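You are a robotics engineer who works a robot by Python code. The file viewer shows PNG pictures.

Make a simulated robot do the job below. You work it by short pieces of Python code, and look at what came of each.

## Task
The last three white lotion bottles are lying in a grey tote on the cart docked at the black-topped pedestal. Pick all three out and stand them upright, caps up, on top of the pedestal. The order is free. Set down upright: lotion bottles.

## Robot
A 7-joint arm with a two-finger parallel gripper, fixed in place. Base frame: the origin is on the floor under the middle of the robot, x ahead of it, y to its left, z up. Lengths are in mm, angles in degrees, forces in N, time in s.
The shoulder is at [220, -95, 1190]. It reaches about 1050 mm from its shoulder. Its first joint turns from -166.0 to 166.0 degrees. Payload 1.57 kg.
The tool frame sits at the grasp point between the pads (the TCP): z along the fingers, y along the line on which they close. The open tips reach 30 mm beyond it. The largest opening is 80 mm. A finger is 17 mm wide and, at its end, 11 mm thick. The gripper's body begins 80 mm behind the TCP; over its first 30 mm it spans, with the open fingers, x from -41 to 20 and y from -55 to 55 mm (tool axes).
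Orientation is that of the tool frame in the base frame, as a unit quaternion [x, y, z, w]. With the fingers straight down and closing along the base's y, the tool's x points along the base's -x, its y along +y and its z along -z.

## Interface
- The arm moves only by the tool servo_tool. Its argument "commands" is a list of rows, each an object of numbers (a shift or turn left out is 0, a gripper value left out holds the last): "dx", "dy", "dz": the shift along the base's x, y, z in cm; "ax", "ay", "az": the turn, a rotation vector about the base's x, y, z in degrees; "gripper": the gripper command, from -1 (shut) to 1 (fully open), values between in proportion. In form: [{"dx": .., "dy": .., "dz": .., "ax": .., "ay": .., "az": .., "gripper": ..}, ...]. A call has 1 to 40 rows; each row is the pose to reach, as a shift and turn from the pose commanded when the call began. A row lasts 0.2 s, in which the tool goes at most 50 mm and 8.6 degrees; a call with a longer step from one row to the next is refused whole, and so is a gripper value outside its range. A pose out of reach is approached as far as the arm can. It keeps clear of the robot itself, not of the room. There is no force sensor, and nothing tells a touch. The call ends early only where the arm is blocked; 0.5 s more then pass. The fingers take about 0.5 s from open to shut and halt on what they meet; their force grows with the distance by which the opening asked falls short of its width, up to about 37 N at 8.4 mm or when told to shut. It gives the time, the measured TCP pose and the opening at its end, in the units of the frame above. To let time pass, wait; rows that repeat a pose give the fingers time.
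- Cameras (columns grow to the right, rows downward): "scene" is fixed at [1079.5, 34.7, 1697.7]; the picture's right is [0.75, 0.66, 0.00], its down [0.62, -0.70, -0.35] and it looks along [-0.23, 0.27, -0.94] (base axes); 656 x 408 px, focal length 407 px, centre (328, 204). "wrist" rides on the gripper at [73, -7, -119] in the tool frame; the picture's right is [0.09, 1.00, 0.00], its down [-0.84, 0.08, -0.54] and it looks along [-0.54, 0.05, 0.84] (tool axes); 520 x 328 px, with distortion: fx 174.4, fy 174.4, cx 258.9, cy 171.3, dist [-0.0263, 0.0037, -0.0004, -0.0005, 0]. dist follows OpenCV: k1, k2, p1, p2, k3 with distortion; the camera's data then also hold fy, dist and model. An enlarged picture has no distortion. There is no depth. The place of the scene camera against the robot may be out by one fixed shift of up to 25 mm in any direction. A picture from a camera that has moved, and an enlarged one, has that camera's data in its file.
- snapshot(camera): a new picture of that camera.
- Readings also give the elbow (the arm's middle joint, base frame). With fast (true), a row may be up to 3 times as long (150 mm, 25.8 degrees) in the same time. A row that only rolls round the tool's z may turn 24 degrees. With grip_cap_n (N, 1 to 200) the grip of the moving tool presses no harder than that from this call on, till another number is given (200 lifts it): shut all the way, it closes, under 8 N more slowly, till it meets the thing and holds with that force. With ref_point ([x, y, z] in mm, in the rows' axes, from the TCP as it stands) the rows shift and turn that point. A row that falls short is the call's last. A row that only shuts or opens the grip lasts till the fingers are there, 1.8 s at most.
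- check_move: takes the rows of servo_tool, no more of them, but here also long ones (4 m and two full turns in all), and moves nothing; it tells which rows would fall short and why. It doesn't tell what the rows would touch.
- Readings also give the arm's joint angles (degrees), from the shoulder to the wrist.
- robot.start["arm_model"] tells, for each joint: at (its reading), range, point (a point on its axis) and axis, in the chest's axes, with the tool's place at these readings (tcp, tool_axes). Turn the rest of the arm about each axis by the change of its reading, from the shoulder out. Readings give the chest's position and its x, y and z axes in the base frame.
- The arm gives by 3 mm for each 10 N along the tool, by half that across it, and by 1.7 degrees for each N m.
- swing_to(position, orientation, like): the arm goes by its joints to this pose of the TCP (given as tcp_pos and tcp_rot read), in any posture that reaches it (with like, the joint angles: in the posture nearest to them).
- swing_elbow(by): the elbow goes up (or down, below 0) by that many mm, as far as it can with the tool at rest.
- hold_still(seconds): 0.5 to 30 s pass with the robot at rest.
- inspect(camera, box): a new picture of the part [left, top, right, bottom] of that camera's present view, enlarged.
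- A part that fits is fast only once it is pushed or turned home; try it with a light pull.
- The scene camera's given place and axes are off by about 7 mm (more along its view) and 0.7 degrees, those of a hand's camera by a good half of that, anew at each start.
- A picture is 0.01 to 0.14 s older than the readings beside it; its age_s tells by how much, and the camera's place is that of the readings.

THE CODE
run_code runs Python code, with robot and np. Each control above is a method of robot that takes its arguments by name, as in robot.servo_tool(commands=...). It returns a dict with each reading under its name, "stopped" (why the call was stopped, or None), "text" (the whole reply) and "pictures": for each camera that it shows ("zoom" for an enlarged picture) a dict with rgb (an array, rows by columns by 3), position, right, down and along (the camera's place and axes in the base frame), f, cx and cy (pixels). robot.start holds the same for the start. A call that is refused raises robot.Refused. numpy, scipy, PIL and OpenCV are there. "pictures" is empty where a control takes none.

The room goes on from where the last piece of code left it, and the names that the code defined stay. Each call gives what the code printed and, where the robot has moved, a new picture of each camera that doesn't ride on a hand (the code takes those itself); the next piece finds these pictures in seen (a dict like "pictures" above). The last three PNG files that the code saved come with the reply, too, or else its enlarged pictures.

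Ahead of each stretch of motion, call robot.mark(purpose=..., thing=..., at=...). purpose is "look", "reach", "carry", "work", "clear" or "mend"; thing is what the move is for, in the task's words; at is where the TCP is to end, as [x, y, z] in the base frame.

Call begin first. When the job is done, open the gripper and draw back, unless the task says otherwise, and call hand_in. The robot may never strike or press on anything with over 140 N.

Request:
begin()

```text
The code runs in /workdir/runs/start0.
t: 0.0
tcp_pos: [393.0, 396.2, 887.9]
tcp_rot: [0.0, 1.0, 0.001, 0.0]
gripper_width: 80.1
joint angles: [-72.6, 46.6, -2.6, 112.5, -0.8, 24.3, 59.7]
elbow: [323.4, 232.4, 1457.1]
chest position: [221.4, 1.6, 1188.4]
chest axes: [[1.0, 0.0004, -0.0008], [-0.0004, 1.0, -0.0007], [0.0008, 0.0007, 1.0]]
at 0 s; pictures: scene
```

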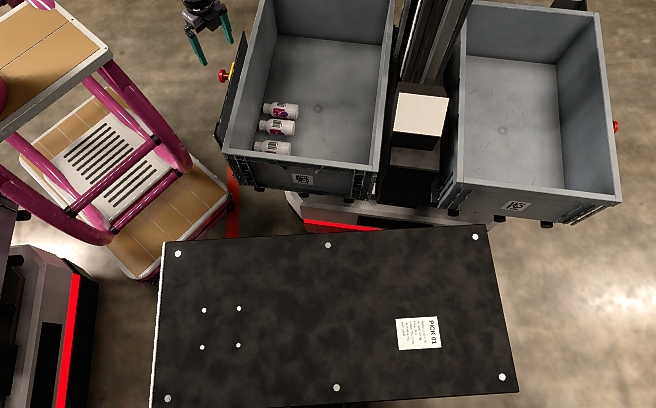

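```python
from PIL import Image
import json
s=robot.start
print(s.keys())
print(s['text'])
print(s['arm_model'])
for k,v in s['pictures'].items():
    print(k,{a:b for a,b in v.items() if a!='rgb'})
r=robot.inspect(camera='scene',box=[225,85,335,165])
print(r['text'], r['pictures'].keys())
z=r['pictures']['zoom']; print({a:b for a,b in z.items() if a!='rgb'}, z['rgb'].shape)
Image.fromarray(z['rgb']).save('z1.png')
r=robot.snapshot(camera='wrist')
w=r['pictures']['wrist']; print({a:b for a,b in w.items() if a!='rgb'})
Image.fromarray(w['rgb']).resize((1040,656),Image.LANCZOS).save('w1.png')
Image.fromarray(s['pictures']['scene']['rgb']).resize((1312,816),Image.LANCZOS).save('s1.png')
```

```text
dict_keys(['stopped', 'text', 't', 'tcp_pos', 'tcp_rot', 'gripper_width', 'joint angles', 'elbow', 'chest position', 'chest axes', 'pictures', 'arm_model'])
t: 0.0
tcp_pos: [393.0, 396.2, 887.9]
tcp_rot: [0.0, 1.0, 0.001, 0.0]
gripper_width: 80.1
joint angles: [-72.6, 46.6, -2.6, 112.5, -0.8, 24.3, 59.7]
elbow: [323.4, 232.4, 1457.1]
chest position: [221.4, 1.6, 1188.4]
chest axes: [[1.0, 0.0004, -0.0008], [-0.0004, 1.0, -0.0007], [0.0008, 0.0007, 1.0]]
{'at': [-72.57, 46.6, -2.61, 112.54, -0.82, 24.27, 59.66], 'range': [[-164.0, 164.0], [-84.0, 118.0], [-147.0, 147.0], [2.0, 147.0], [-164.0, 164.0], [-164.0, 164.0], [-172.0, 172.0]], 'point': [[-0.8, -95.7, -149.4], [-0.9, -95.8, 0.6], [27.4, -5.5, 90.2], [103.6, 231.3, 270.1], [133.7, 307.6, 169.4], [172.3, 393.3, -75.2], [172.4, 393.4, -145.2]], 'axis': [[0.0008, 0.0007, -1.0], [-0.9541, 0.2995, -0.0005], [0.2171, 0.6928, 0.6877], [-0.9437, 0.3291, -0.0336], [0.1473, 0.3272, -0.9334], [-0.7471, 0.4375, -0.5004], [0.0007, 0.0006, -1.0]], 'slides': [False, False, False, False, False, False, False], 'tcp': [172.5, 393.5, -300.2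], 'tool_axes': [[-1.0, -0.0003, -0.0007], [-0.0003, 1.0, 0.0006], [0.0007, 0.0006, -1.0]]}
scene {'position': array([1079.5,   34.7, 1697.7]), 'right': array([0.7489, 0.6627, 0.    ]), 'down': array([ 0.6198, -0.7003, -0.3542]), 'along': array([-0.2347,  0.2652, -0.9352]), 'f': 407.0, 'cx': 328.0, 'cy': 204.0, 'age_s': 0.101}
wrist {'position': array([ 320.5,  386.5, 1008.3]), 'right': array([-9.220e-02,  9.958e-01,  6.000e-04]), 'down': array([0.837 , 0.0772, 0.5418]), 'along': array([ 0.5394,  0.0505, -0.8406]), 'f': 174.4, 'cx': 258.9, 'cy': 171.3, 'fy': 174.4, 'dist': array([-0.0263,  0.0037, -0.0004, -0.0005,  0.    ]), 'model': 'radial', 'age_s': 0.111}
5.10 times; it has an f, cx and cy of its own dict_keys(['zoom'])
{'position': array([1079.5,   34.7, 1697.7]), 'right': array([0.7489, 0.6627, 0.    ]), 'down': array([ 0.6198, -0.7003, -0.3542]), 'along': array([-0.2347,  0.2652, -0.9352]), 'f': 2075.8, 'cx': 572.8, 'cy': 606.9, 'age_s': 0.101} (408, 656, 3)
{'position': array([ 320.5,  386.5, 1008.3]), 'right': array([-9.220e-02,  9.958e-01,  6.000e-04]), 'down': array([0.837 , 0.0772, 0.5418]), 'along': array([ 0.5394,  0.0505, -0.8406]), 'f': 174.4, 'cx': 258.9, 'cy': 171.3, 'fy': 174.4, 'dist': array([-0.0263,  0.0037, -0.0004, -0.0005,  0.    ]), 'model': 'radial', 'age_s': 0.111}
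at 0 s; pictures: z1.png, w1.png, s1.png
```

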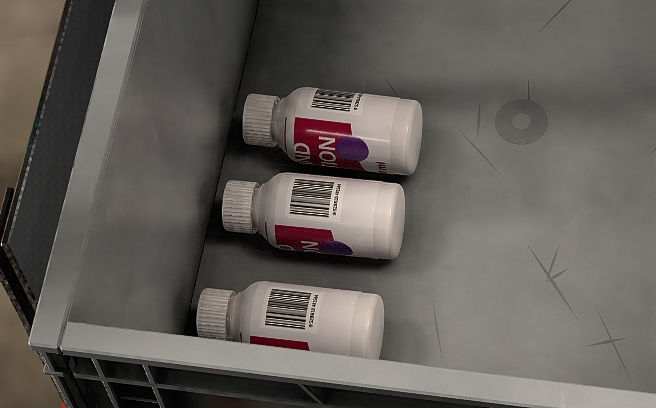

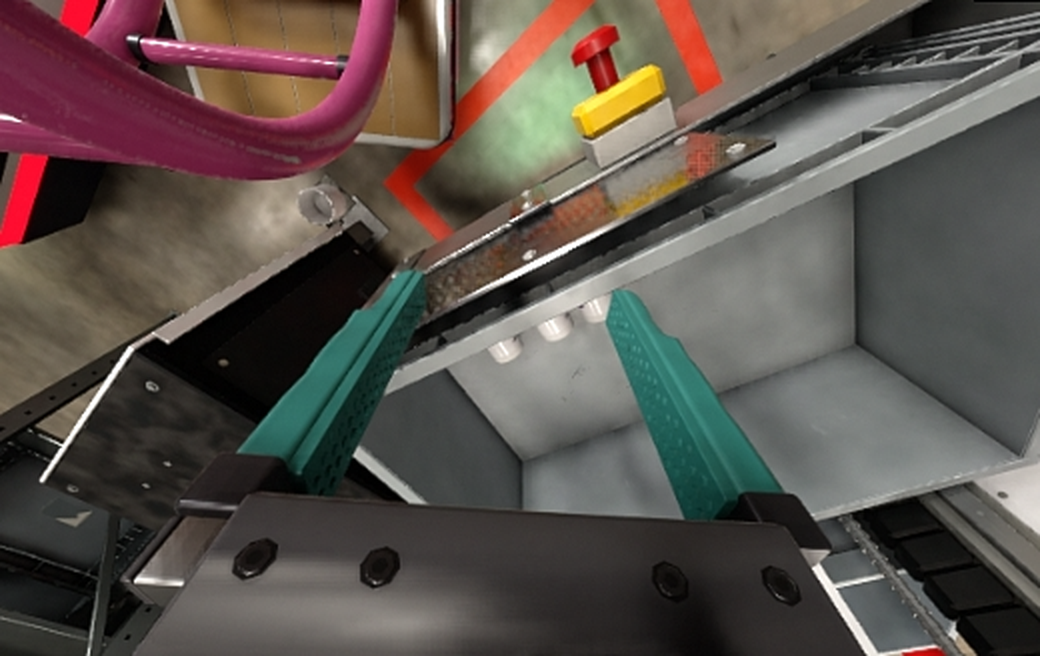

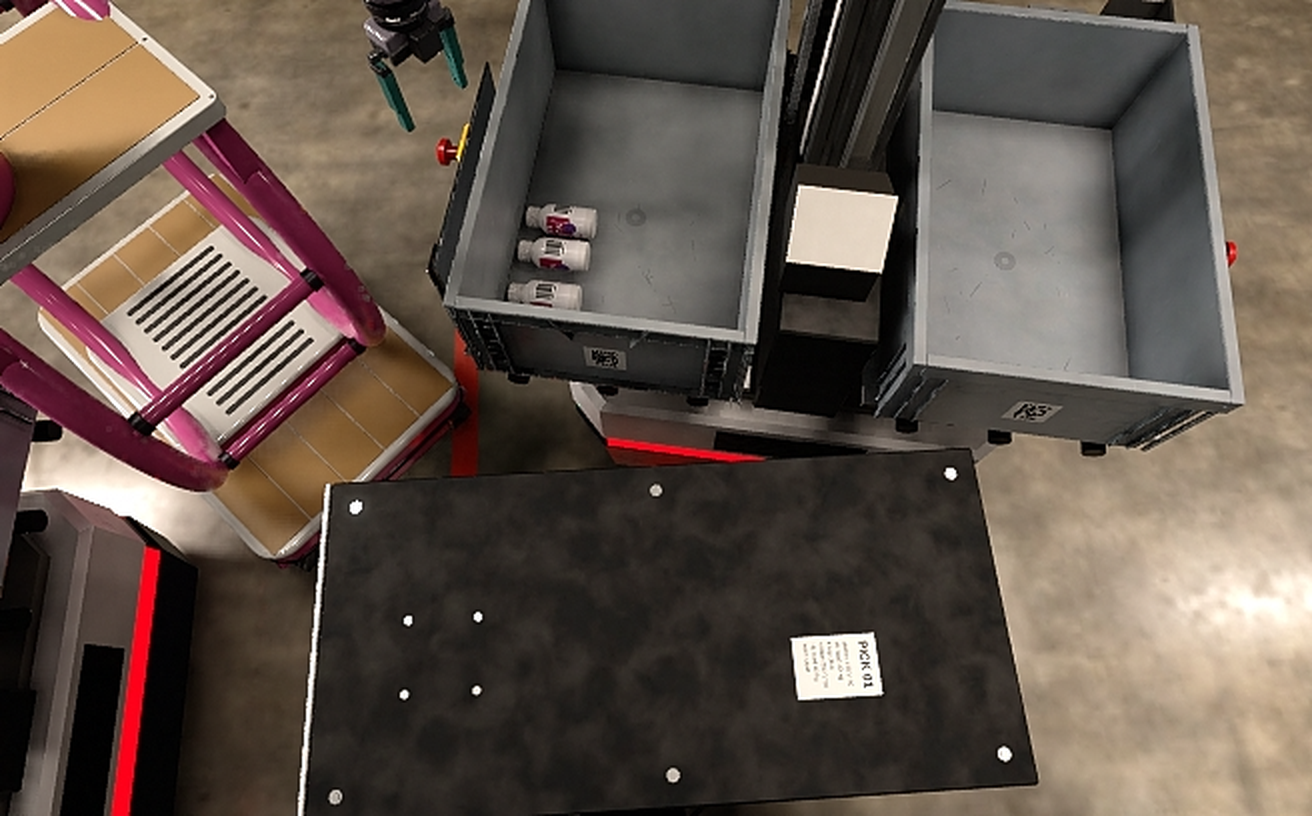

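```python
import cv2
from scipy.spatial.transform import Rotation as Rot
np.set_printoptions(precision=1,suppress=True,linewidth=160)
def ray(c,u,v):
    if 'dist' in c and c.get('dist') is not None:
        K=np.array([[c['f'],0,c['cx']],[0,c.get('fy',c['f']),c['cy']],[0,0,1]])
        p=cv2.undistortPointsIter(np.array([[[u,v]]],float),K,np.array(c['dist']),None,None,(3,100,1e-9))[0,0]
        x,y=p
    else:
        x=(u-c['cx'])/c['f'];y=(v-c['cy'])/c['f']
    d=np.array(c['right'])*x+np.array(c['down'])*y+np.array(c['along'])
    return np.array(c['position'],float),d/np.linalg.norm(d)
def onz(c,u,v,z):
    o,d=ray(c,u,v);return o+d*(z-o[2])/d[2]
def proj(c,P):
    q=np.array(P,float)-c['position']
    x=q@c['right']/(q@c['along']);y=q@c['down']/(q@c['along'])
    if 'dist' in c and c.get('dist') is not None:
        k1,k2,p1,p2,k3=c['dist'];r2=x*x+y*y;f=1+k1*r2+k2*r2*r2+k3*r2**3
        x,y=x*f+2*p1*x*y+p2*(r2+2*x*x),y*f+p1*(r2+2*y*y)+2*p2*x*y
    return np.array([c['cx']+c['f']*x,c['cy']+c.get('fy',c['f'])*y])
def tri(*obs):
    A=np.zeros((3,3));b=np.zeros(3);rs=[]
    for c,u,v in obs:
        o,d=ray(c,u,v);M=np.eye(3)-np.outer(d,d);A+=M;b+=M@o;rs.append((o,M))
    P=np.linalg.solve(A,b)
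    return P,[round(float(np.linalg.norm(M@(P-o))),1) for o,M in rs]
def zoom(cam,box,name,sc=1.5):
    z=robot.inspect(camera=cam,box=box)['pictures']['zoom']
    im=Image.fromarray(z['rgb']);im=im.resize((int(im.width*sc),int(im.height*sc)),Image.LANCZOS);im.save(name)
    z=dict(z);z['f']*=sc;z['cx']=(z['cx']+.5)*sc-.5;z['cy']=(z['cy']+.5)*sc-.5
    if 'fy' in z: z['fy']*=sc
    z['rgb']=np.array(im)
    print(name,{a:b for a,b in z.items() if a in('f','cx','cy','position','along','dist')},z['rgb'].shape)
    return z
S0=s['pictures']['scene'];W0=w;Z1=z
Wa=zoom('wrist',[215,115,335,195],'wa.png',2)
Wb=zoom('wrist',[10,155,150,275],'wb.png',2)
Wc=zoom('wrist',[170,130,520,300],'wc.png',2)
```

```text
wa.png {'position': array([ 320.5,  386.5, 1008.3]), 'along': array([ 0.5,  0.1, -0.8]), 'f': 1418.2, 'cx': 387.5, 'cy': 461.5} (654, 1040, 3)
wb.png {'position': array([ 320.5,  386.5, 1008.3]), 'along': array([ 0.5,  0.1, -0.8]), 'f': 911.6, 'cx': 1486.1, 'cy': 88.1} (654, 1040, 3)
wc.png {'position': array([ 320.5,  386.5, 1008.3]), 'along': array([ 0.5,  0.1, -0.8]), 'f': 496.6, 'cx': 258.3, 'cy': 196.1} (654, 1040, 3)
at 0 s; pictures: wa.png, wb.png, wc.png
```

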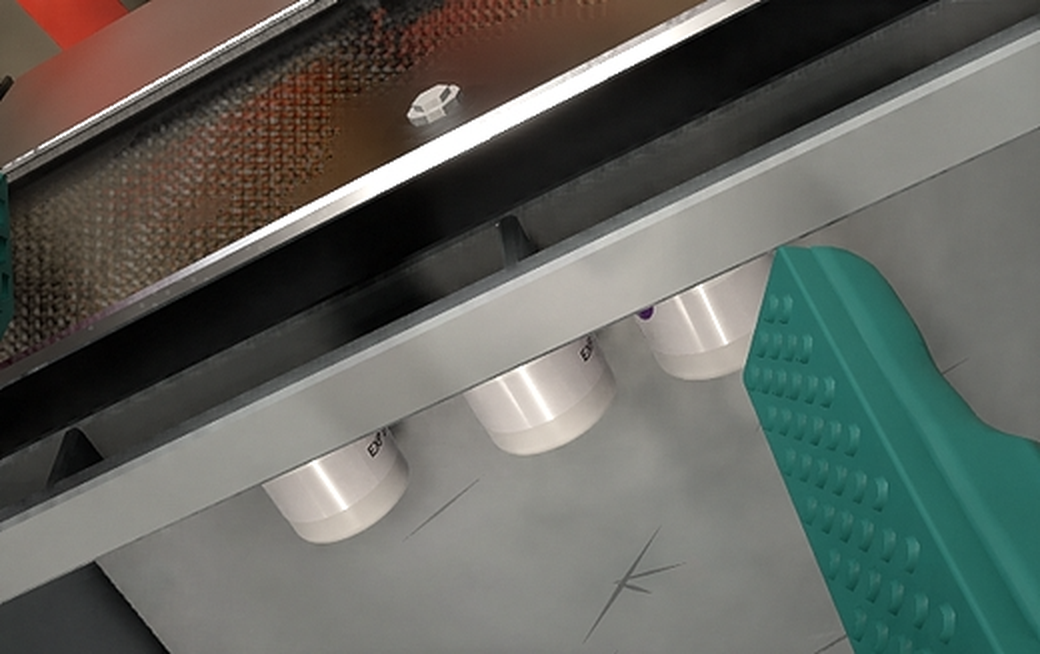

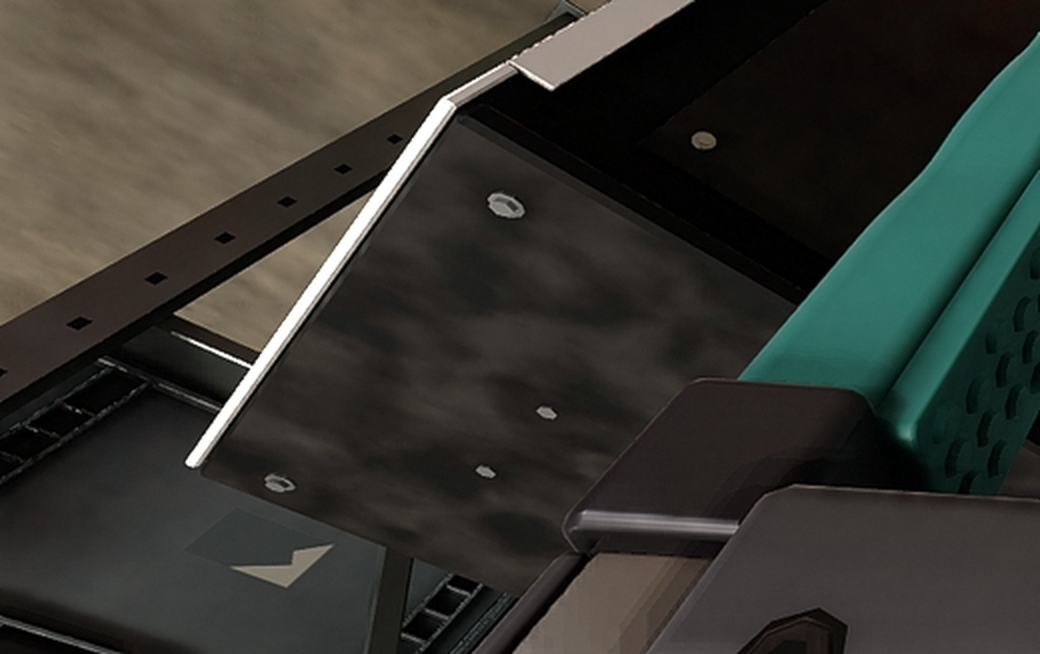

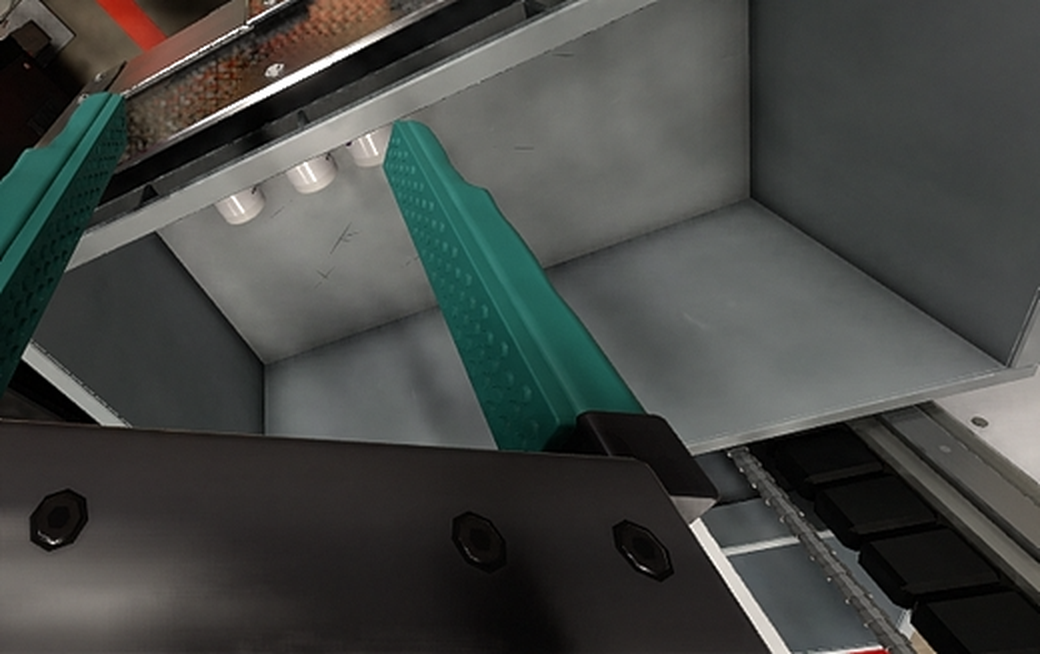

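```python
def S2(u,v): return (S0,(u+.5)/2-.5,(v+.5)/2-.5)
print('scratch star',tri((Z1,551,279),(Wa,622,583)))
print('scratch top end',tri((Z1,526,242),(Wa,661,526)))
print('scratch bottom end',tri((Z1,579,321),(Wa,583,643)))
print('bolt1',tri(S2(356,507),(Wb,505,205)))
print('bolt2',tri(S2(335,797),(Wb,279,483)))
print('hole1',tri(S2(408,621),(Wb,546,412)))
print('hole2',tri(S2(404,694),(Wb,485,471)))
print('floor far corner',tri(S2(759,91),(Wc,750,197)))
Sa=zoom('scene',[165,0,275,70],'sa.png',1.6)
Sb=zoom('scene',[205,0,415,210],'sb.png',2.5)
Sc=zoom('scene',[140,225,270,408],'sc.png',2)
```

```text
scratch star (array([644.9, 506.5, 575.5]), [0.9, 0.9])
scratch top end (array([616.4, 515.5, 576.4]), [1.2, 1.2])
scratch bottom end (array([676.7, 496.6, 574.4]), [1.0, 1.0])
bolt1 (array([629.4, -31.7, 688.9]), [0.3, 0.3])
bolt2 (array([ 864.3, -268.6,  686.2]), [0.4, 0.4])
hole1 (array([782.6, -83.6, 686.7]), [0.4, 0.4])
hole2 (array([ 841. , -143.1,  686.4]), [0.4, 0.4])
floor far corner (array([545.9, 903.3, 587.5]), [2.1, 2.1])
sa.png {'position': array([1079.5,   34.7, 1697.7]), 'along': array([-0.2,  0.3, -0.9]), 'f': 3795.84, 'cx': 1532.3000000000002, 'cy': 1902.7} (652, 1049, 3)
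sb.png {'position': array([1079.5,   34.7, 1697.7]), 'along': array([-0.2,  0.3, -0.9]), 'f': 1977.0, 'cx': 908.25, 'cy': 991.5} (1020, 1640, 3)
sc.png {'position': array([1079.5,   34.7, 1697.7]), 'along': array([-0.2,  0.3, -0.9]), 'f': 1815.0, 'cx': 1204.9, 'cy': -93.1} (816, 1312, 3)
at 0 s; pictures: sa.png, sb.png, sc.png
```

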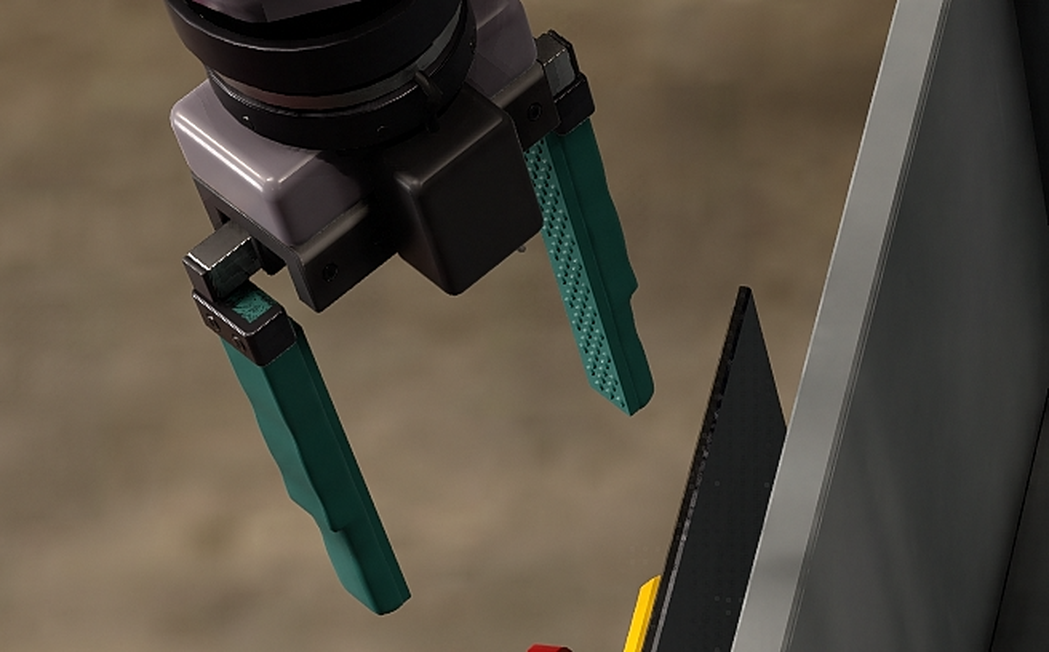

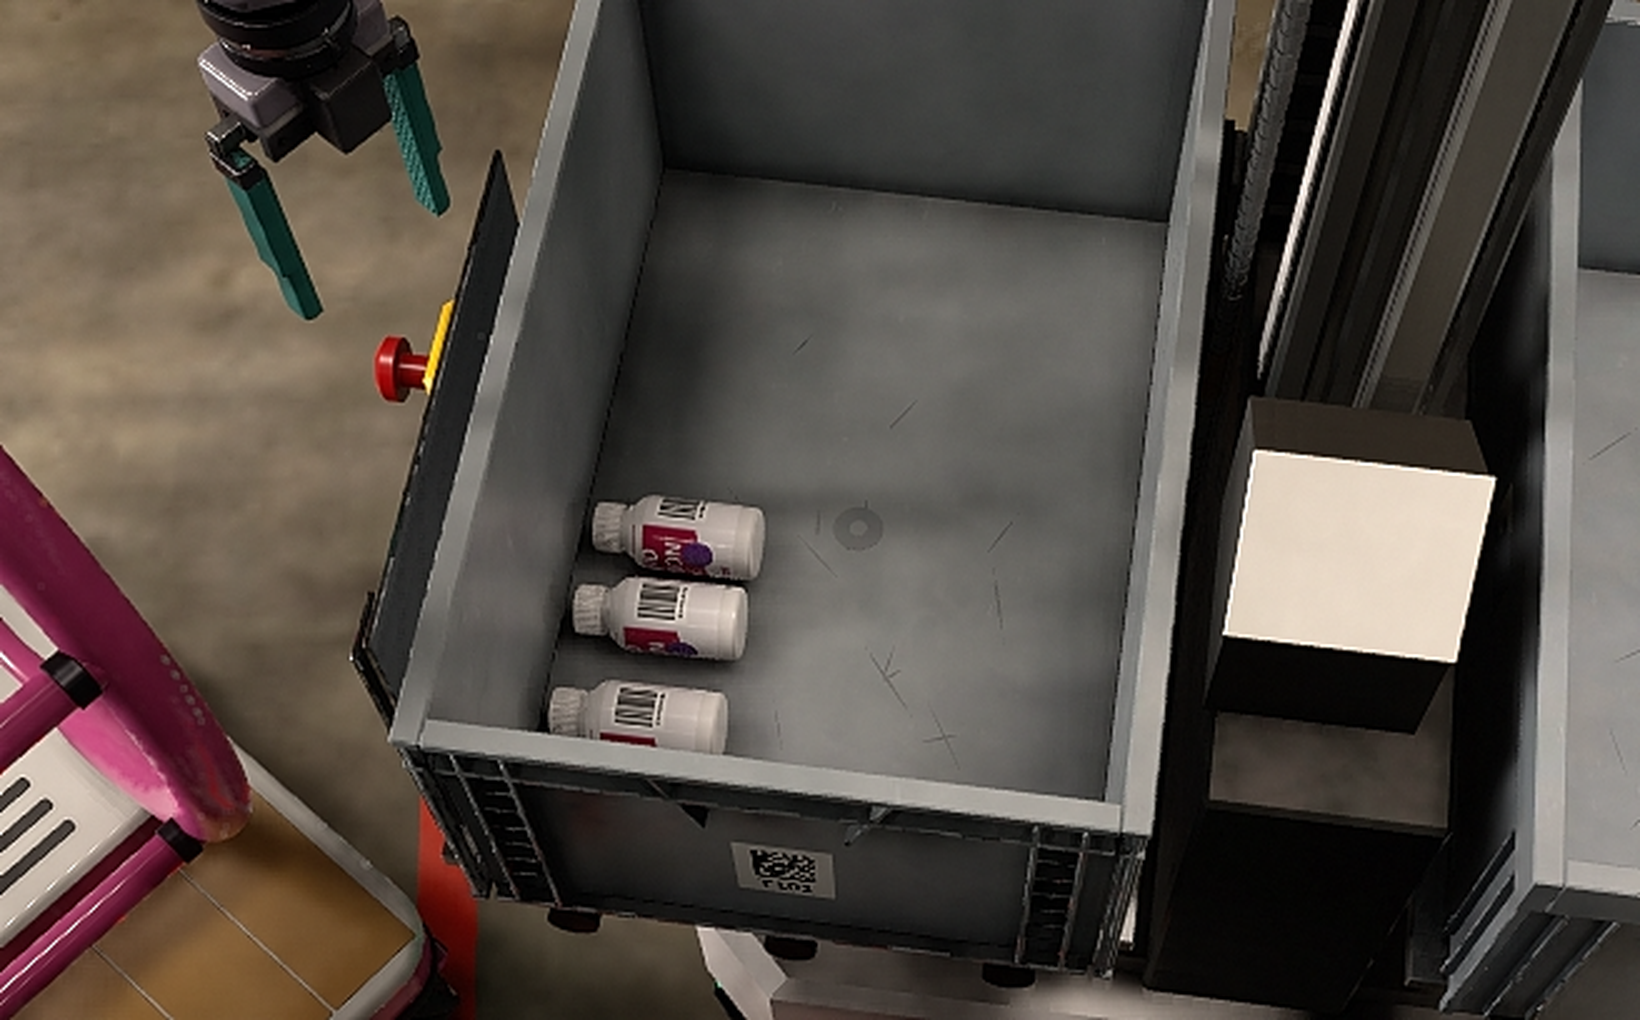

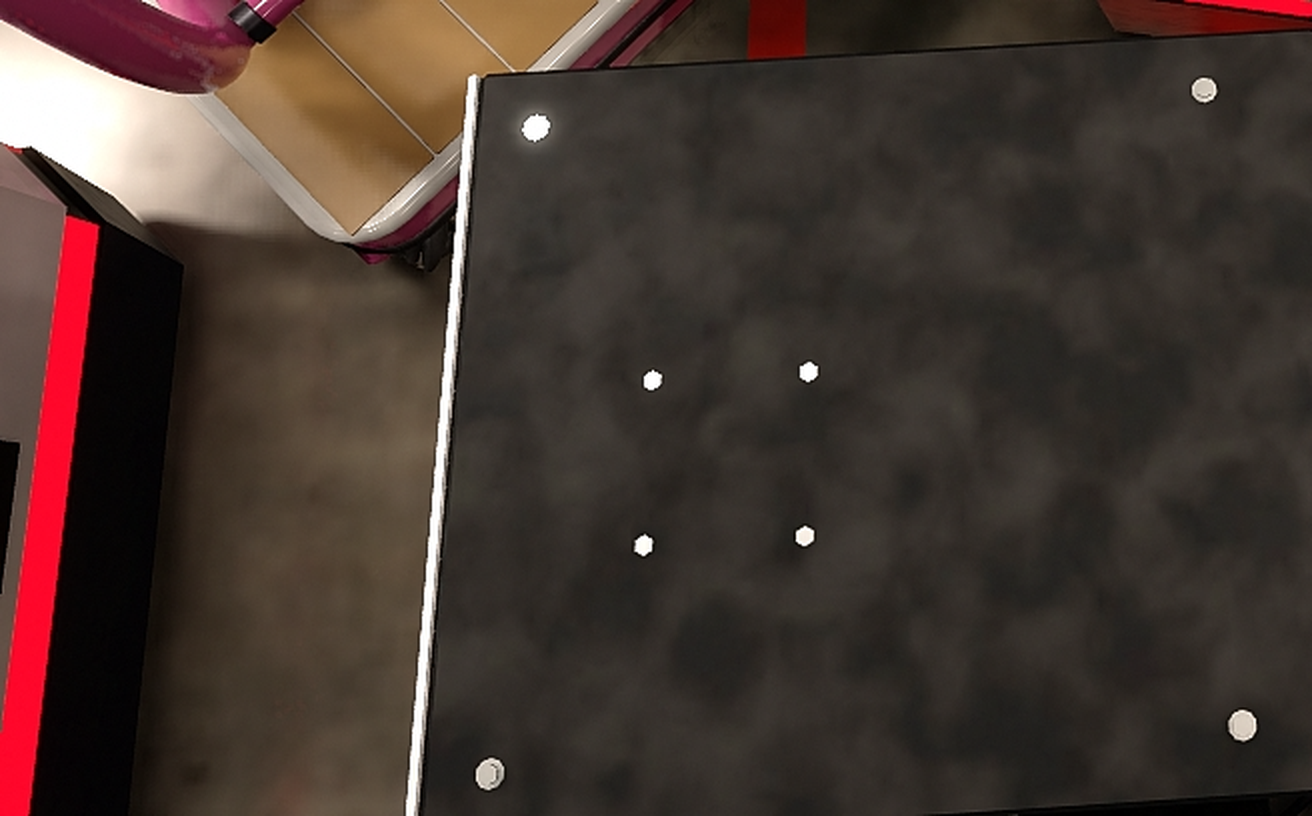

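```python
for P in ([393,436.2,857.9],[393+4,436.2,857.9],[393-4,436.2,857.9],[393+8.5,436.2,857.9],[393,356.2,857.9],[393,345.2,857.9],[401,356.2,857.9]):
    print(P,proj(Sa,P))
print('floor corners',onz(Sb,664,168,576),onz(Sb,1167,222,576),onz(Sb,540,722,576),onz(Sb,1105,795,576))
print('wrist floor corners',onz(Wc,750,197,576),onz(Wc,265,364,576),onz(Wc,160,232,576))
for zz in (760,780,800,820,840):
    print(zz,'rim scene inner',onz(Sb,428,718,zz),onz(Sb,1120,803,zz),onz(Sb,598,0,zz),onz(Sb,1208,0,zz))
    print('   wrist inner near',onz(Wa,0,603,zz),onz(Wa,1040,128,zz),' far',onz(Wc,700,445,zz),onz(Wc,1008,367,zz))
for nm,(a,b) in dict(A=((243,119),(420,137)),B=((222,206),(403,222)),C=((197,312),(382,328))).items():
    print(nm,onz(Z1,*a,598),onz(Z1,*b,598))
print(onz(Z1,330,174,598),onz(Z1,325,255,598))
print('ped',[onz(*S2(u,v),686) for u,v in ((330,485),(970,449),(1038,783),(305,815))])
```

```text
[393, 436.2, 857.9] [638.1 427.6]
[397, 436.2, 857.9] [648.1 435.2]
[389, 436.2, 857.9] [628.1 420. ]
[401.5, 436.2, 857.9] [659.4 443.8]
[393, 356.2, 857.9] [424.7 603.4]
[393, 345.2, 857.9] [394.7 628.1]
[401, 356.2, 857.9] [444.8 619.3]
floor corners [245.8 711.2 576. ] [547.8 913.3 576. ] [499.4 334.7 576. ] [803.1 534.2 576. ]
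wrist floor corners [552.2 920.6 576. ] [860.5 445.7 576. ] [653.9 310.4 576. ]
760 rim scene inner [547.9 247.5 760. ] [857.3 453.9 760. ] [258.8 669.  760. ] [544.8 922.1 760. ]
   wrist inner near [525.1 319.  760. ] [397.5 512.4 760. ]  far [703.5 812.3 760. ] [582.1 987.2 760. ]
780 rim scene inner [559.3 242.9 780. ] [862.1 444.9 780. ] [276.3 655.4 780. ] [556.2 903.1 780. ]
   wrist inner near [508.6 324.4 780. ] [391.3 502.2 780. ]  far [672.6 778.  780. ] [561.  938.8 780. ]
800 rim scene inner [570.6 238.4 800. ] [866.8 436.  800. ] [293.8 641.9 800. ] [567.6 884.2 800. ]
   wrist inner near [492.1 329.9 800. ] [385.1 492.1 800. ]  far [641.8 743.7 800. ] [540.  890.4 800. ]
820 rim scene inner [582.  233.9 820. ] [871.5 427.  820. ] [311.3 628.4 820. ] [579.  865.3 820. ]
   wrist inner near [475.6 335.3 820. ] [378.9 481.9 820. ]  far [610.9 709.4 820. ] [518.9 842.1 820. ]
840 rim scene inner [593.3 229.3 840. ] [876.3 418.1 840. ] [328.8 614.8 840. ] [590.4 846.4 840. ]
   wrist inner near [459.1 340.7 840. ] [372.7 471.8 840. ]  far [580.1 675.1 840. ] [497.8 793.7 840. ]
A [434.9 453.6 598. ] [526.3 516.9 598. ]
B [469.3 400.7 598. ] [559.8 465.8 598. ]
C [509.9 338.8 598. ] [600.3 404.4 598. ]
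[503.  460.8 598. ] [540.2 417.7 598. ]
ped [array([581.4, -34.7, 686. ]), array([1169.3,  550.3,  686. ]), array([1449.3,  268.3,  686. ]), array([ 853.4, -302.5,  686. ])]
at 0 s; pictures: none, as the robot has not moved
```

```python
am=s['arm_model'];CH=np.array(s['chest position']);CA=np.array(s['chest axes']).T
AT=np.array(am['at']);PT=np.array(am['point']);AX=np.array(am['axis']);AX/=np.linalg.norm(AX,axis=1)[:,None];RG=np.array(am['range'])
T0=np.array(am['tcp']);R0=np.array(am['tool_axes']).T
def fk(q,full=False):
    R=np.eye(3);t=np.zeros(3);pts=[];axs=[]
    for i in range(7):
        pts.append(CH+CA@(R@PT[i]+t));axs.append(CA@R@AX[i])
        Ri=Rot.from_rotvec(AX[i]*np.radians(q[i]-AT[i])).as_matrix()
        t=t+R@(PT[i]-Ri@PT[i]);R=R@Ri
    p=CH+CA@(R@T0+t);Rt=CA@R@R0
    return (p,Rt,np.array(pts),np.array(axs)) if full else (p,Rt)
from scipy.optimize import least_squares
def ik(p,R,q0,wq=0.02):
    def f(q):
        a,b=fk(q);return np.r_[a-p,np.degrees(Rot.from_matrix(b@R.T).as_rotvec())*5,wq*(q-q0)]
    r=least_squares(f,np.clip(q0,RG[:,0]+1,RG[:,1]-1),bounds=(RG[:,0],RG[:,1]));return r.x,np.linalg.norm(r.fun[:6])
Z=np.array([0,0,1.])
def hd(a): return np.array([np.cos(np.radians(a)),np.sin(np.radians(a)),0])
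def Rgrasp(a,th):
    u=hd(a);t=np.radians(th);z=-Z*np.cos(t)+u*np.sin(t);x=u*np.cos(t)+Z*np.sin(t);return np.c_[x,np.cross(z,x),z]
def Rplace(a,th):
    u=hd(a);t=np.radians(th);z=u*np.cos(t)-Z*np.sin(t);x=-Z*np.cos(t)-u*np.sin(t);return np.c_[x,np.cross(z,x),z]
rng=np.random.default_rng(0)
def sols(p,R,n=14):
    out=[]
    for k in range(n):
        q0=np.r_[AT[:4]+rng.normal(0,15,4),rng.uniform(-150,150,3)]
        q,e=ik(p,R,q0)
        if e<1: out.append(q)
    return out
for nm,p,R in (('graspC',[565,380,615],Rgrasp(35,7)),('place1',[668,-48,730],Rplace(45,7)),('place3',[795,-175,730],Rplace(45,7))):
    print(nm)
    for q in sols(np.array(p,float),R): print('  ',q,fk(q,True)[2][3])
Sd=zoom('scene',[0,130,200,408],'sd.png',2)
Wd=zoom('wrist',[0,0,200,328],'wd.png',2.5)
```

```text
graspC
   [-52.5  82.6   3.2  84.8 140.1  -9.2  61.6] [ 484.4  253.2 1205. ]
   [ -23.9   95.1   43.2   84.8 -114.9   48.8 -108.4] [ 602.5  105.9 1121. ]
   [ -53.2   82.5    2.2   84.8  -38.7    8.6 -127.7] [ 480.3  256.2 1205.3]
   [-59.8  82.8  -6.5  84.8  28.7   8.1 172. ] [ 444.   280.5 1203.7]
   [ -61.5   83.    -8.8   84.8 -133.6   -9.4  -15.2] [ 434.2  286.2 1202.1]
   [-72.2  86.1 -23.4  84.8 -93.9 -22.5 -36.4] [ 368.7  316.3 1181.4]
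   [ -46.4   83.3   11.3   84.8  -73.    15.7 -104.2] [ 515.5  227.4 1199.9]
   [ -44.9   83.7   13.3   84.8  -77.3   17.6 -102.4] [ 522.8  220.6 1197.8]
   [ -54.3   82.5    0.8   84.8  -29.3    7.8 -135.6] [ 474.6  260.4 1205.5]
   [ -58.    82.6   -4.1   84.8   11.3    7.2 -172. ] [ 454.   274.3 1204.8]
   [-86.1  95.4 -43.7  84.8 -69.3 -44.3 -30.7] [ 277.4  332.9 1119.2]
   [-63.5  83.4 -11.6  84.8  52.9  11.5 150.1] [ 422.1  292.9 1199.7]
   [-59.8  82.8  -6.5  84.8  28.7   8.1 172. ] [ 444.   280.5 1203.7]
   [-28.1  91.6  36.9  84.8  93.3 -41.8  96.8] [ 591.5  131.5 1144.2]
place1
   [  -6.2   98.   -20.1  111.2   32.5 -164.    71. ] [ 644.7  -62.1 1091.2]
   [  25.3   93.2    3.1  111.2  -33.6 -107.9   10.5] [ 611.8 -276.6 1124.6]
   [ 40.7  95.6  14.5 111.2 -52.2 -86.   -4.1] [ 552.5 -365.8 1107.9]
   [  -2.5   96.7  -17.5  111.2   19.4 -154.1   58.5] [ 647.8  -87.7 1099.8]
   [  12.9   93.5   -6.2  111.2  -14.8 -126.4   26.9] [ 640.1 -194.3 1122.3]
   [   4.3   94.9  -12.5  111.2    1.8 -140.5   42.1] [ 648.3 -135.3 1112.5]
place3
   [ 45.9  93.4  18.2  88.3 -69.7 -76.5  20. ] [ 530.3 -395.  1124.7]
   [ 51.4  95.6  24.6  88.3 -79.  -68.3  17.9] [ 501.2 -419.  1110. ]
   [ 47.3  93.9  19.9  88.3 -72.1 -74.3  19.4] [ 522.8 -401.7 1121.3]
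   [ 57.7  98.9  31.9  88.3 -90.3 -59.   16.9] [ 465.4 -441.  1087.6]
   [ 37.1  91.4   8.3  88.3 -56.  -89.   25.4] [ 569.7 -351.2 1138.6]
   [   7.8   95.8  -25.1   88.3   -1.1 -133.1   61.5] [ 643.  -169.3 1108.6]
   [  64.2  103.5   39.7   88.3 -104.5  -49.3   18.6] [ 424.6 -456.7 1056.9]
   [ 33.1  90.9   3.7  88.3 -49.7 -94.8  28.5] [ 585.3 -329.1 1141.4]
   [  -6.   104.7  -41.4   88.3   41.8 -158.9   97. ] [ 633.7  -77.8 1049.1]
   [ -8.1 106.7 -44.1  88.3  82.4 164.  136.4] [ 628.4  -64.1 1036.5]
   [   0.7   99.7  -33.4   88.3   18.5 -145.5   77.3] [ 642.9 -121.5 1082.2]
   [  29.1   90.8   -0.9   88.3  -43.  -100.7   32.1] [ 599.6 -305.5 1142.1]
sd.png {'position': array([1079.5,   34.7, 1697.7]), 'along': array([-0.2,  0.3, -0.9]), 'f': 1194.8, 'cx': 963.3, 'cy': 217.7} (816, 1312, 3)
wd.png {'position': array([ 320.5,  386.5, 1008.3]), 'along': array([ 0.5,  0.1, -0.8]), 'f': 415.75, 'cx': 679.25, 'cy': 427.0} (817, 1300, 3)
at 0 s; pictures: sd.png, wd.png
```

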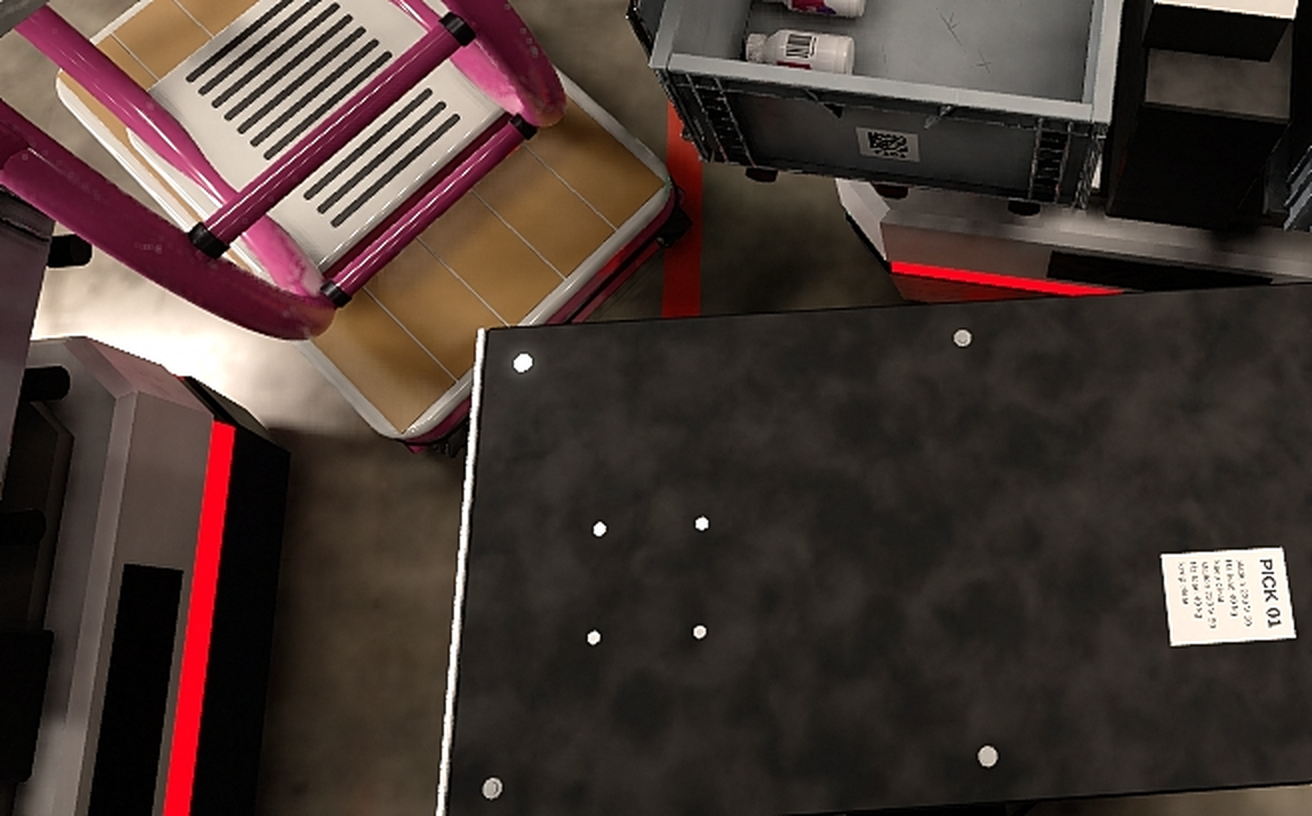

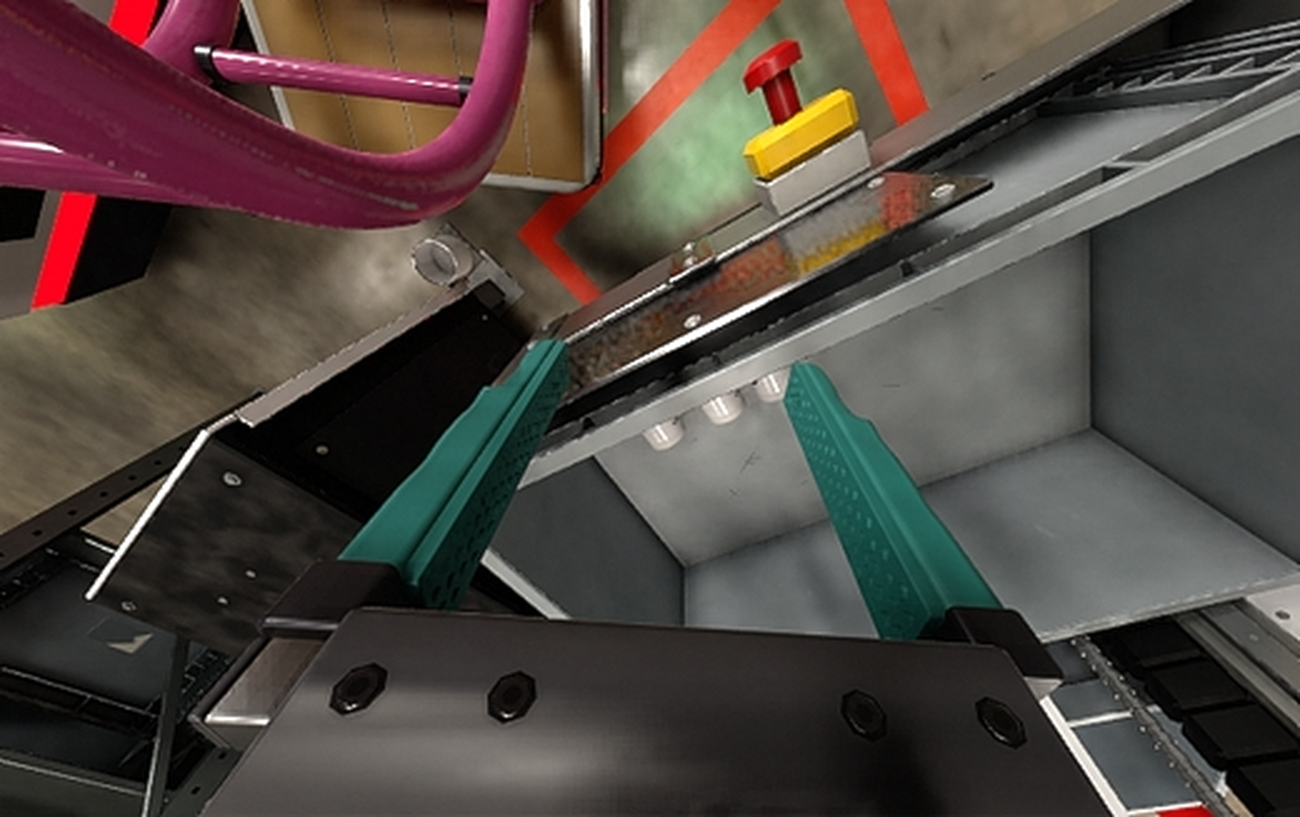

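```python
from scipy.interpolate import PchipInterpolator, CubicSpline
from scipy.spatial.transform import Slerp
print('other cart',onz(Sd,290,452,40),onz(Sd,235,425,200),onz(Sd,52,235,570),onz(Sd,52,235,780),onz(Sd,0,480,570))
for P in ([640,-330,760],[590,-380,760],[520,-200,760],[470,-250,760]): print(P,proj(Sd,P))
cmdP=np.array(s['tcp_pos'],float);cmdR=Rot.from_quat(s['tcp_rot']).as_matrix();cmdW=80.
def torows(poses,P0=None,R0_=None):
    P0=cmdP if P0 is None else P0;R0_=cmdR if R0_ is None else R0_
    rows=[];prev=np.zeros(3)
    for p,R,w in poses:
        rv=Rot.from_matrix(R@R0_.T).as_rotvec();n=np.linalg.norm(rv)
        if n>1e-6:
            alt=rv*(1-2*np.pi/n)
            if np.linalg.norm(alt-prev)<np.linalg.norm(rv-prev): rv=alt
        prev=rv;d=(p-P0)/10;a=np.degrees(rv)
        rows.append(dict(dx=float(d[0]),dy=float(d[1]),dz=float(d[2]),ax=float(a[0]),ay=float(a[1]),az=float(a[2]),gripper=float(np.clip(w/40-1,-1,1))))
    return rows
def retime(fn,vmax=42,wmax=7.8,acc=3,dec=3,vfun=None):
    # fn(s in 0..1)->(p,R,w); returns poses one per row, eased at both ends
    N=600;ss=np.linspace(0,1,N+1);ps=[fn(x) for x in ss];c=[0]
    for i,(a,b) in enumerate(zip(ps[:-1],ps[1:])):
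        vm=vmax if vfun is None else vfun(b[0])
        c.append(c[-1]+max(np.linalg.norm(b[0]-a[0])/vm,np.degrees(Rot.from_matrix(b[1]@a[1].T).magnitude())/wmax,1e-7))
    c=np.array(c);n=1
    while True:
        wts=np.array([min(1,(i+1)/acc,(n-i)/dec) for i in range(n)])
        if wts.sum()>=c[-1]: break
        n+=1
    t=np.cumsum(wts)/wts.sum()*c[-1]
    return [fn(float(np.interp(x,c,ss))) for x in t]
def bez(pts,t):
    pts=[np.array(p,float) for p in pts]
    while len(pts)>1: pts=[a*(1-t)+b*t for a,b in zip(pts[:-1],pts[1:])]
    return pts[0]
def sm(t,a,b):
    x=np.clip((t-a)/(b-a),0,1);return x*x*(3-2*x)
def lin(t,a,b): return float(np.clip((t-a)/(b-a),0,1))
def slerp(Ra,Rb,t): return Rot.from_rotvec(Rot.from_matrix(Rb@Ra.T).as_rotvec()*t).as_matrix()@Ra
LOG=[]
def go(poses,**kw):
    global cmdP,cmdR,cmdW,last
    r=robot.servo_tool(commands=torows(poses),**kw);last=r;LOG.append(r['text'])
    cmdP,cmdR,cmdW=poses[-1][0].copy(),poses[-1][1].copy(),poses[-1][2]
    Rm=Rot.from_quat(r['tcp_rot']).as_matrix()
    print(r['text']);print('err',np.array(r['tcp_pos'])-cmdP,np.degrees(Rot.from_matrix(Rm@cmdR.T).as_rotvec()),'stopped',r['stopped'])
    return r
U=hd(34.5);V=hd(124.5)
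preC=np.array([572,383,790.]);RgC=Rgrasp(35.5,6)
Ps,Rs=cmdP.copy(),cmdR.copy()
f1=lambda t:(bez([Ps,Ps+[90,0,10],preC+[0,0,110],preC],t),slerp(Rs,RgC,t),80-20*sm(t,0.1,0.7))
p1=retime(f1,acc=2,dec=2);print(len(p1))
print(robot.check_move(commands=torows(p1))['text'])
# whole way, in long rows
qg,e=ik(np.array([568,381,615.]),RgC,np.array([-60,83,-8,85,45,10,155.]));print(qg,e)
qu,e=ik(np.array([590,385,860.]),RgC,qg);print(qu,e)
qp,e=ik(np.array([775,-160,790.]),Rplace(45,6),np.array([29,85,0,92,75,100,150.]));print(qp,e)
way=p1[3::4]+[p1[-1],(np.array([568,381,615.]),RgC,60),(np.array([590,385,860.]),RgC,60)]
for t in np.linspace(0,1,11)[1:]:
    p,R=fk(qu+(qp-qu)*t);way.append((p,R,60));print(p,R[:,2]*100,-R[:,0]*100)
way.append((np.array([775,-160,730.]),Rplace(45,6),60))
print(robot.check_move(commands=torows(way)))
```

```text
other cart [ 196.4 -370.5   40. ] [ 202.4 -356.4  200. ] [ 123.8 -265.6  570. ] [ 301.7 -209.7  780. ] [ 297.5 -436.   570. ]
[640, -330, 760] [191.2 643.9]
[590, -380, 760] [ 94.3 650.1]
[520, -200, 760] [237.7 406.8]
[470, -250, 760] [147.2 412.2]
20
every row is in reach
[-62.6  83.5 -10.9  83.7  44.4  12.8 156.5] 0.0016450265573058594
[-69.2  56.7 -22.3  99.7  33.1  29.5 157.5] 0.003953766413507241
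[ 30.6  83.2   1.1 100.1  73.8 100.8 145.4] 0.0011896082879007859
[614.5 322.5 828.4] [ -7.3   5.6 -99.6] [-93.2 -35.8   4.8]
[629.9 267.4 804. ] [-21.9  12.2 -96.8] [-97.1 -12.   20.5]
[641.4 220.2 786.6] [-32.5  24.8 -91.3] [-92.7  10.9  36. ]
[653.7 179.2 775.7] [-36.8  41.6 -83.2] [-80.9  29.8  50.7]
[669.9 140.9 770.6] [-33.2  59.8 -73. ] [-63.8  42.8  64. ]
[691.2 100.5 770.3] [-21.6  76.1 -61.2] [-44.   48.4  75.7]
[716.6  53.3 773.5] [ -2.8  87.5 -48.3] [-24.5  46.3  85.2]
[742.7  -4.7 778.8] [ 21.   91.2 -35.2] [-8.  37.4 92.4]
[764.2 -75.9 784.8] [ 46.5  85.7 -22.3] [ 3.1 23.6 97.1]
[ 775. -160.  790.] [ 70.3  70.3 -10.5] [ 7.4  7.4 99.5]
{'stopped': None, 'text': 'every row is in reach', 'every row is in reach': '', 'pictures': {}}
at 0 s; pictures: scene
```

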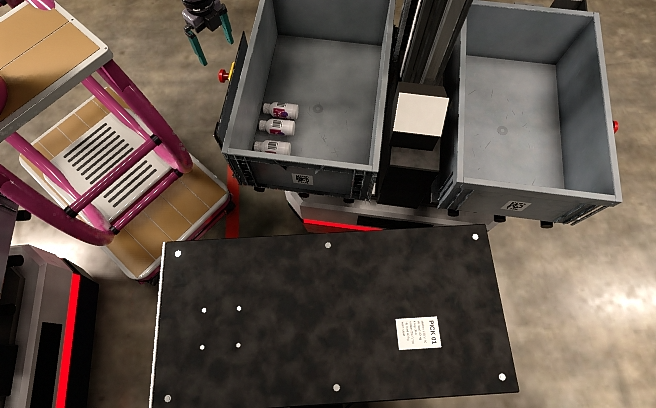

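```python
g,res=tri((Sb,497,152),(Wd,992,183));print('guard top',g,res)
for p,R,w_ in p1: print(p,round(p@U),round(p[2]-30))
assert g[2]<820 and all(p[2]-30>825 for p,R,w_ in p1 if p@U<650)
robot.mark(purpose='reach',thing='lotion bottle',at=[568,381,615])
r=go(p1)
W1=robot.snapshot(camera='wrist')['pictures']['wrist']
We=zoom('wrist',[130,60,390,240],'we.png',2)
Se=zoom('scene',[180,0,360,180],'se.png',2.5)
```

```text
guard top [316.6 531.6 782.8] [1.5, 1.5]
[400.1 396.2 888.7] 554 859
[414.3 396.  890.1] 566 860
[428.3 395.6 891.2] 577 861
[442.1 395.  892. ] 588 862
[455.6 394.3 892.3] 599 862
[468.8 393.5 892.1] 609 862
[481.5 392.6 891.2] 619 861
[493.7 391.7 889.6] 629 860
[505.3 390.6 887.2] 638 857
[516.3 389.6 884. ] 646 854
[526.4 388.6 879.7] 654 850
[535.8 387.5 874.3] 661 844
[544.3 386.6 867.7] 668 838
[551.8 385.7 859.9] 673 830
[558.2 384.9 850.7] 678 821
[563.5 384.2 840. ] 682 810
[567.6 383.6 827.8] 685 798
[570.4 383.2 814. ] 687 784
[571.8 383.  798.5] 688 768
[572. 383. 790.] 688 760
t: 5.2
tcp_pos: [571.5, 382.3, 790.1]
tcp_rot: [0.95, 0.307, 0.05, -0.016]
gripper_width: 61.2
joint angles: [-75.2, 65.9, -28.2, 99.0, 55.7, 29.6, 141.2]
elbow: [341.7, 296.7, 1334.0]
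joints allow a turn about the tool's z of: [40.0, -360.0]
chest position: [221.5, 1.6, 1188.3]
chest axes: [[1.0, 0.0, -0.0008], [0.0, 1.0, -0.0008], [0.0008, 0.0008, 1.0]]
err [-0.5 -0.7  0.1] [-0.  -0.   0.3] stopped None
we.png {'position': array([618.9, 423.3, 917.6]), 'along': array([-0.3, -0.3, -0.9]), 'f': 621.0, 'cx': 515.5, 'cy': 405.7} (654, 1040, 3)
se.png {'position': array([1079.5,   34.7, 1697.7]), 'along': array([-0.2,  0.3, -0.9]), 'f': 2306.5, 'cx': 1149.5, 'cy': 1156.75} (1020, 1640, 3)
at 5 s; pictures: scene, we.png, se.png
```

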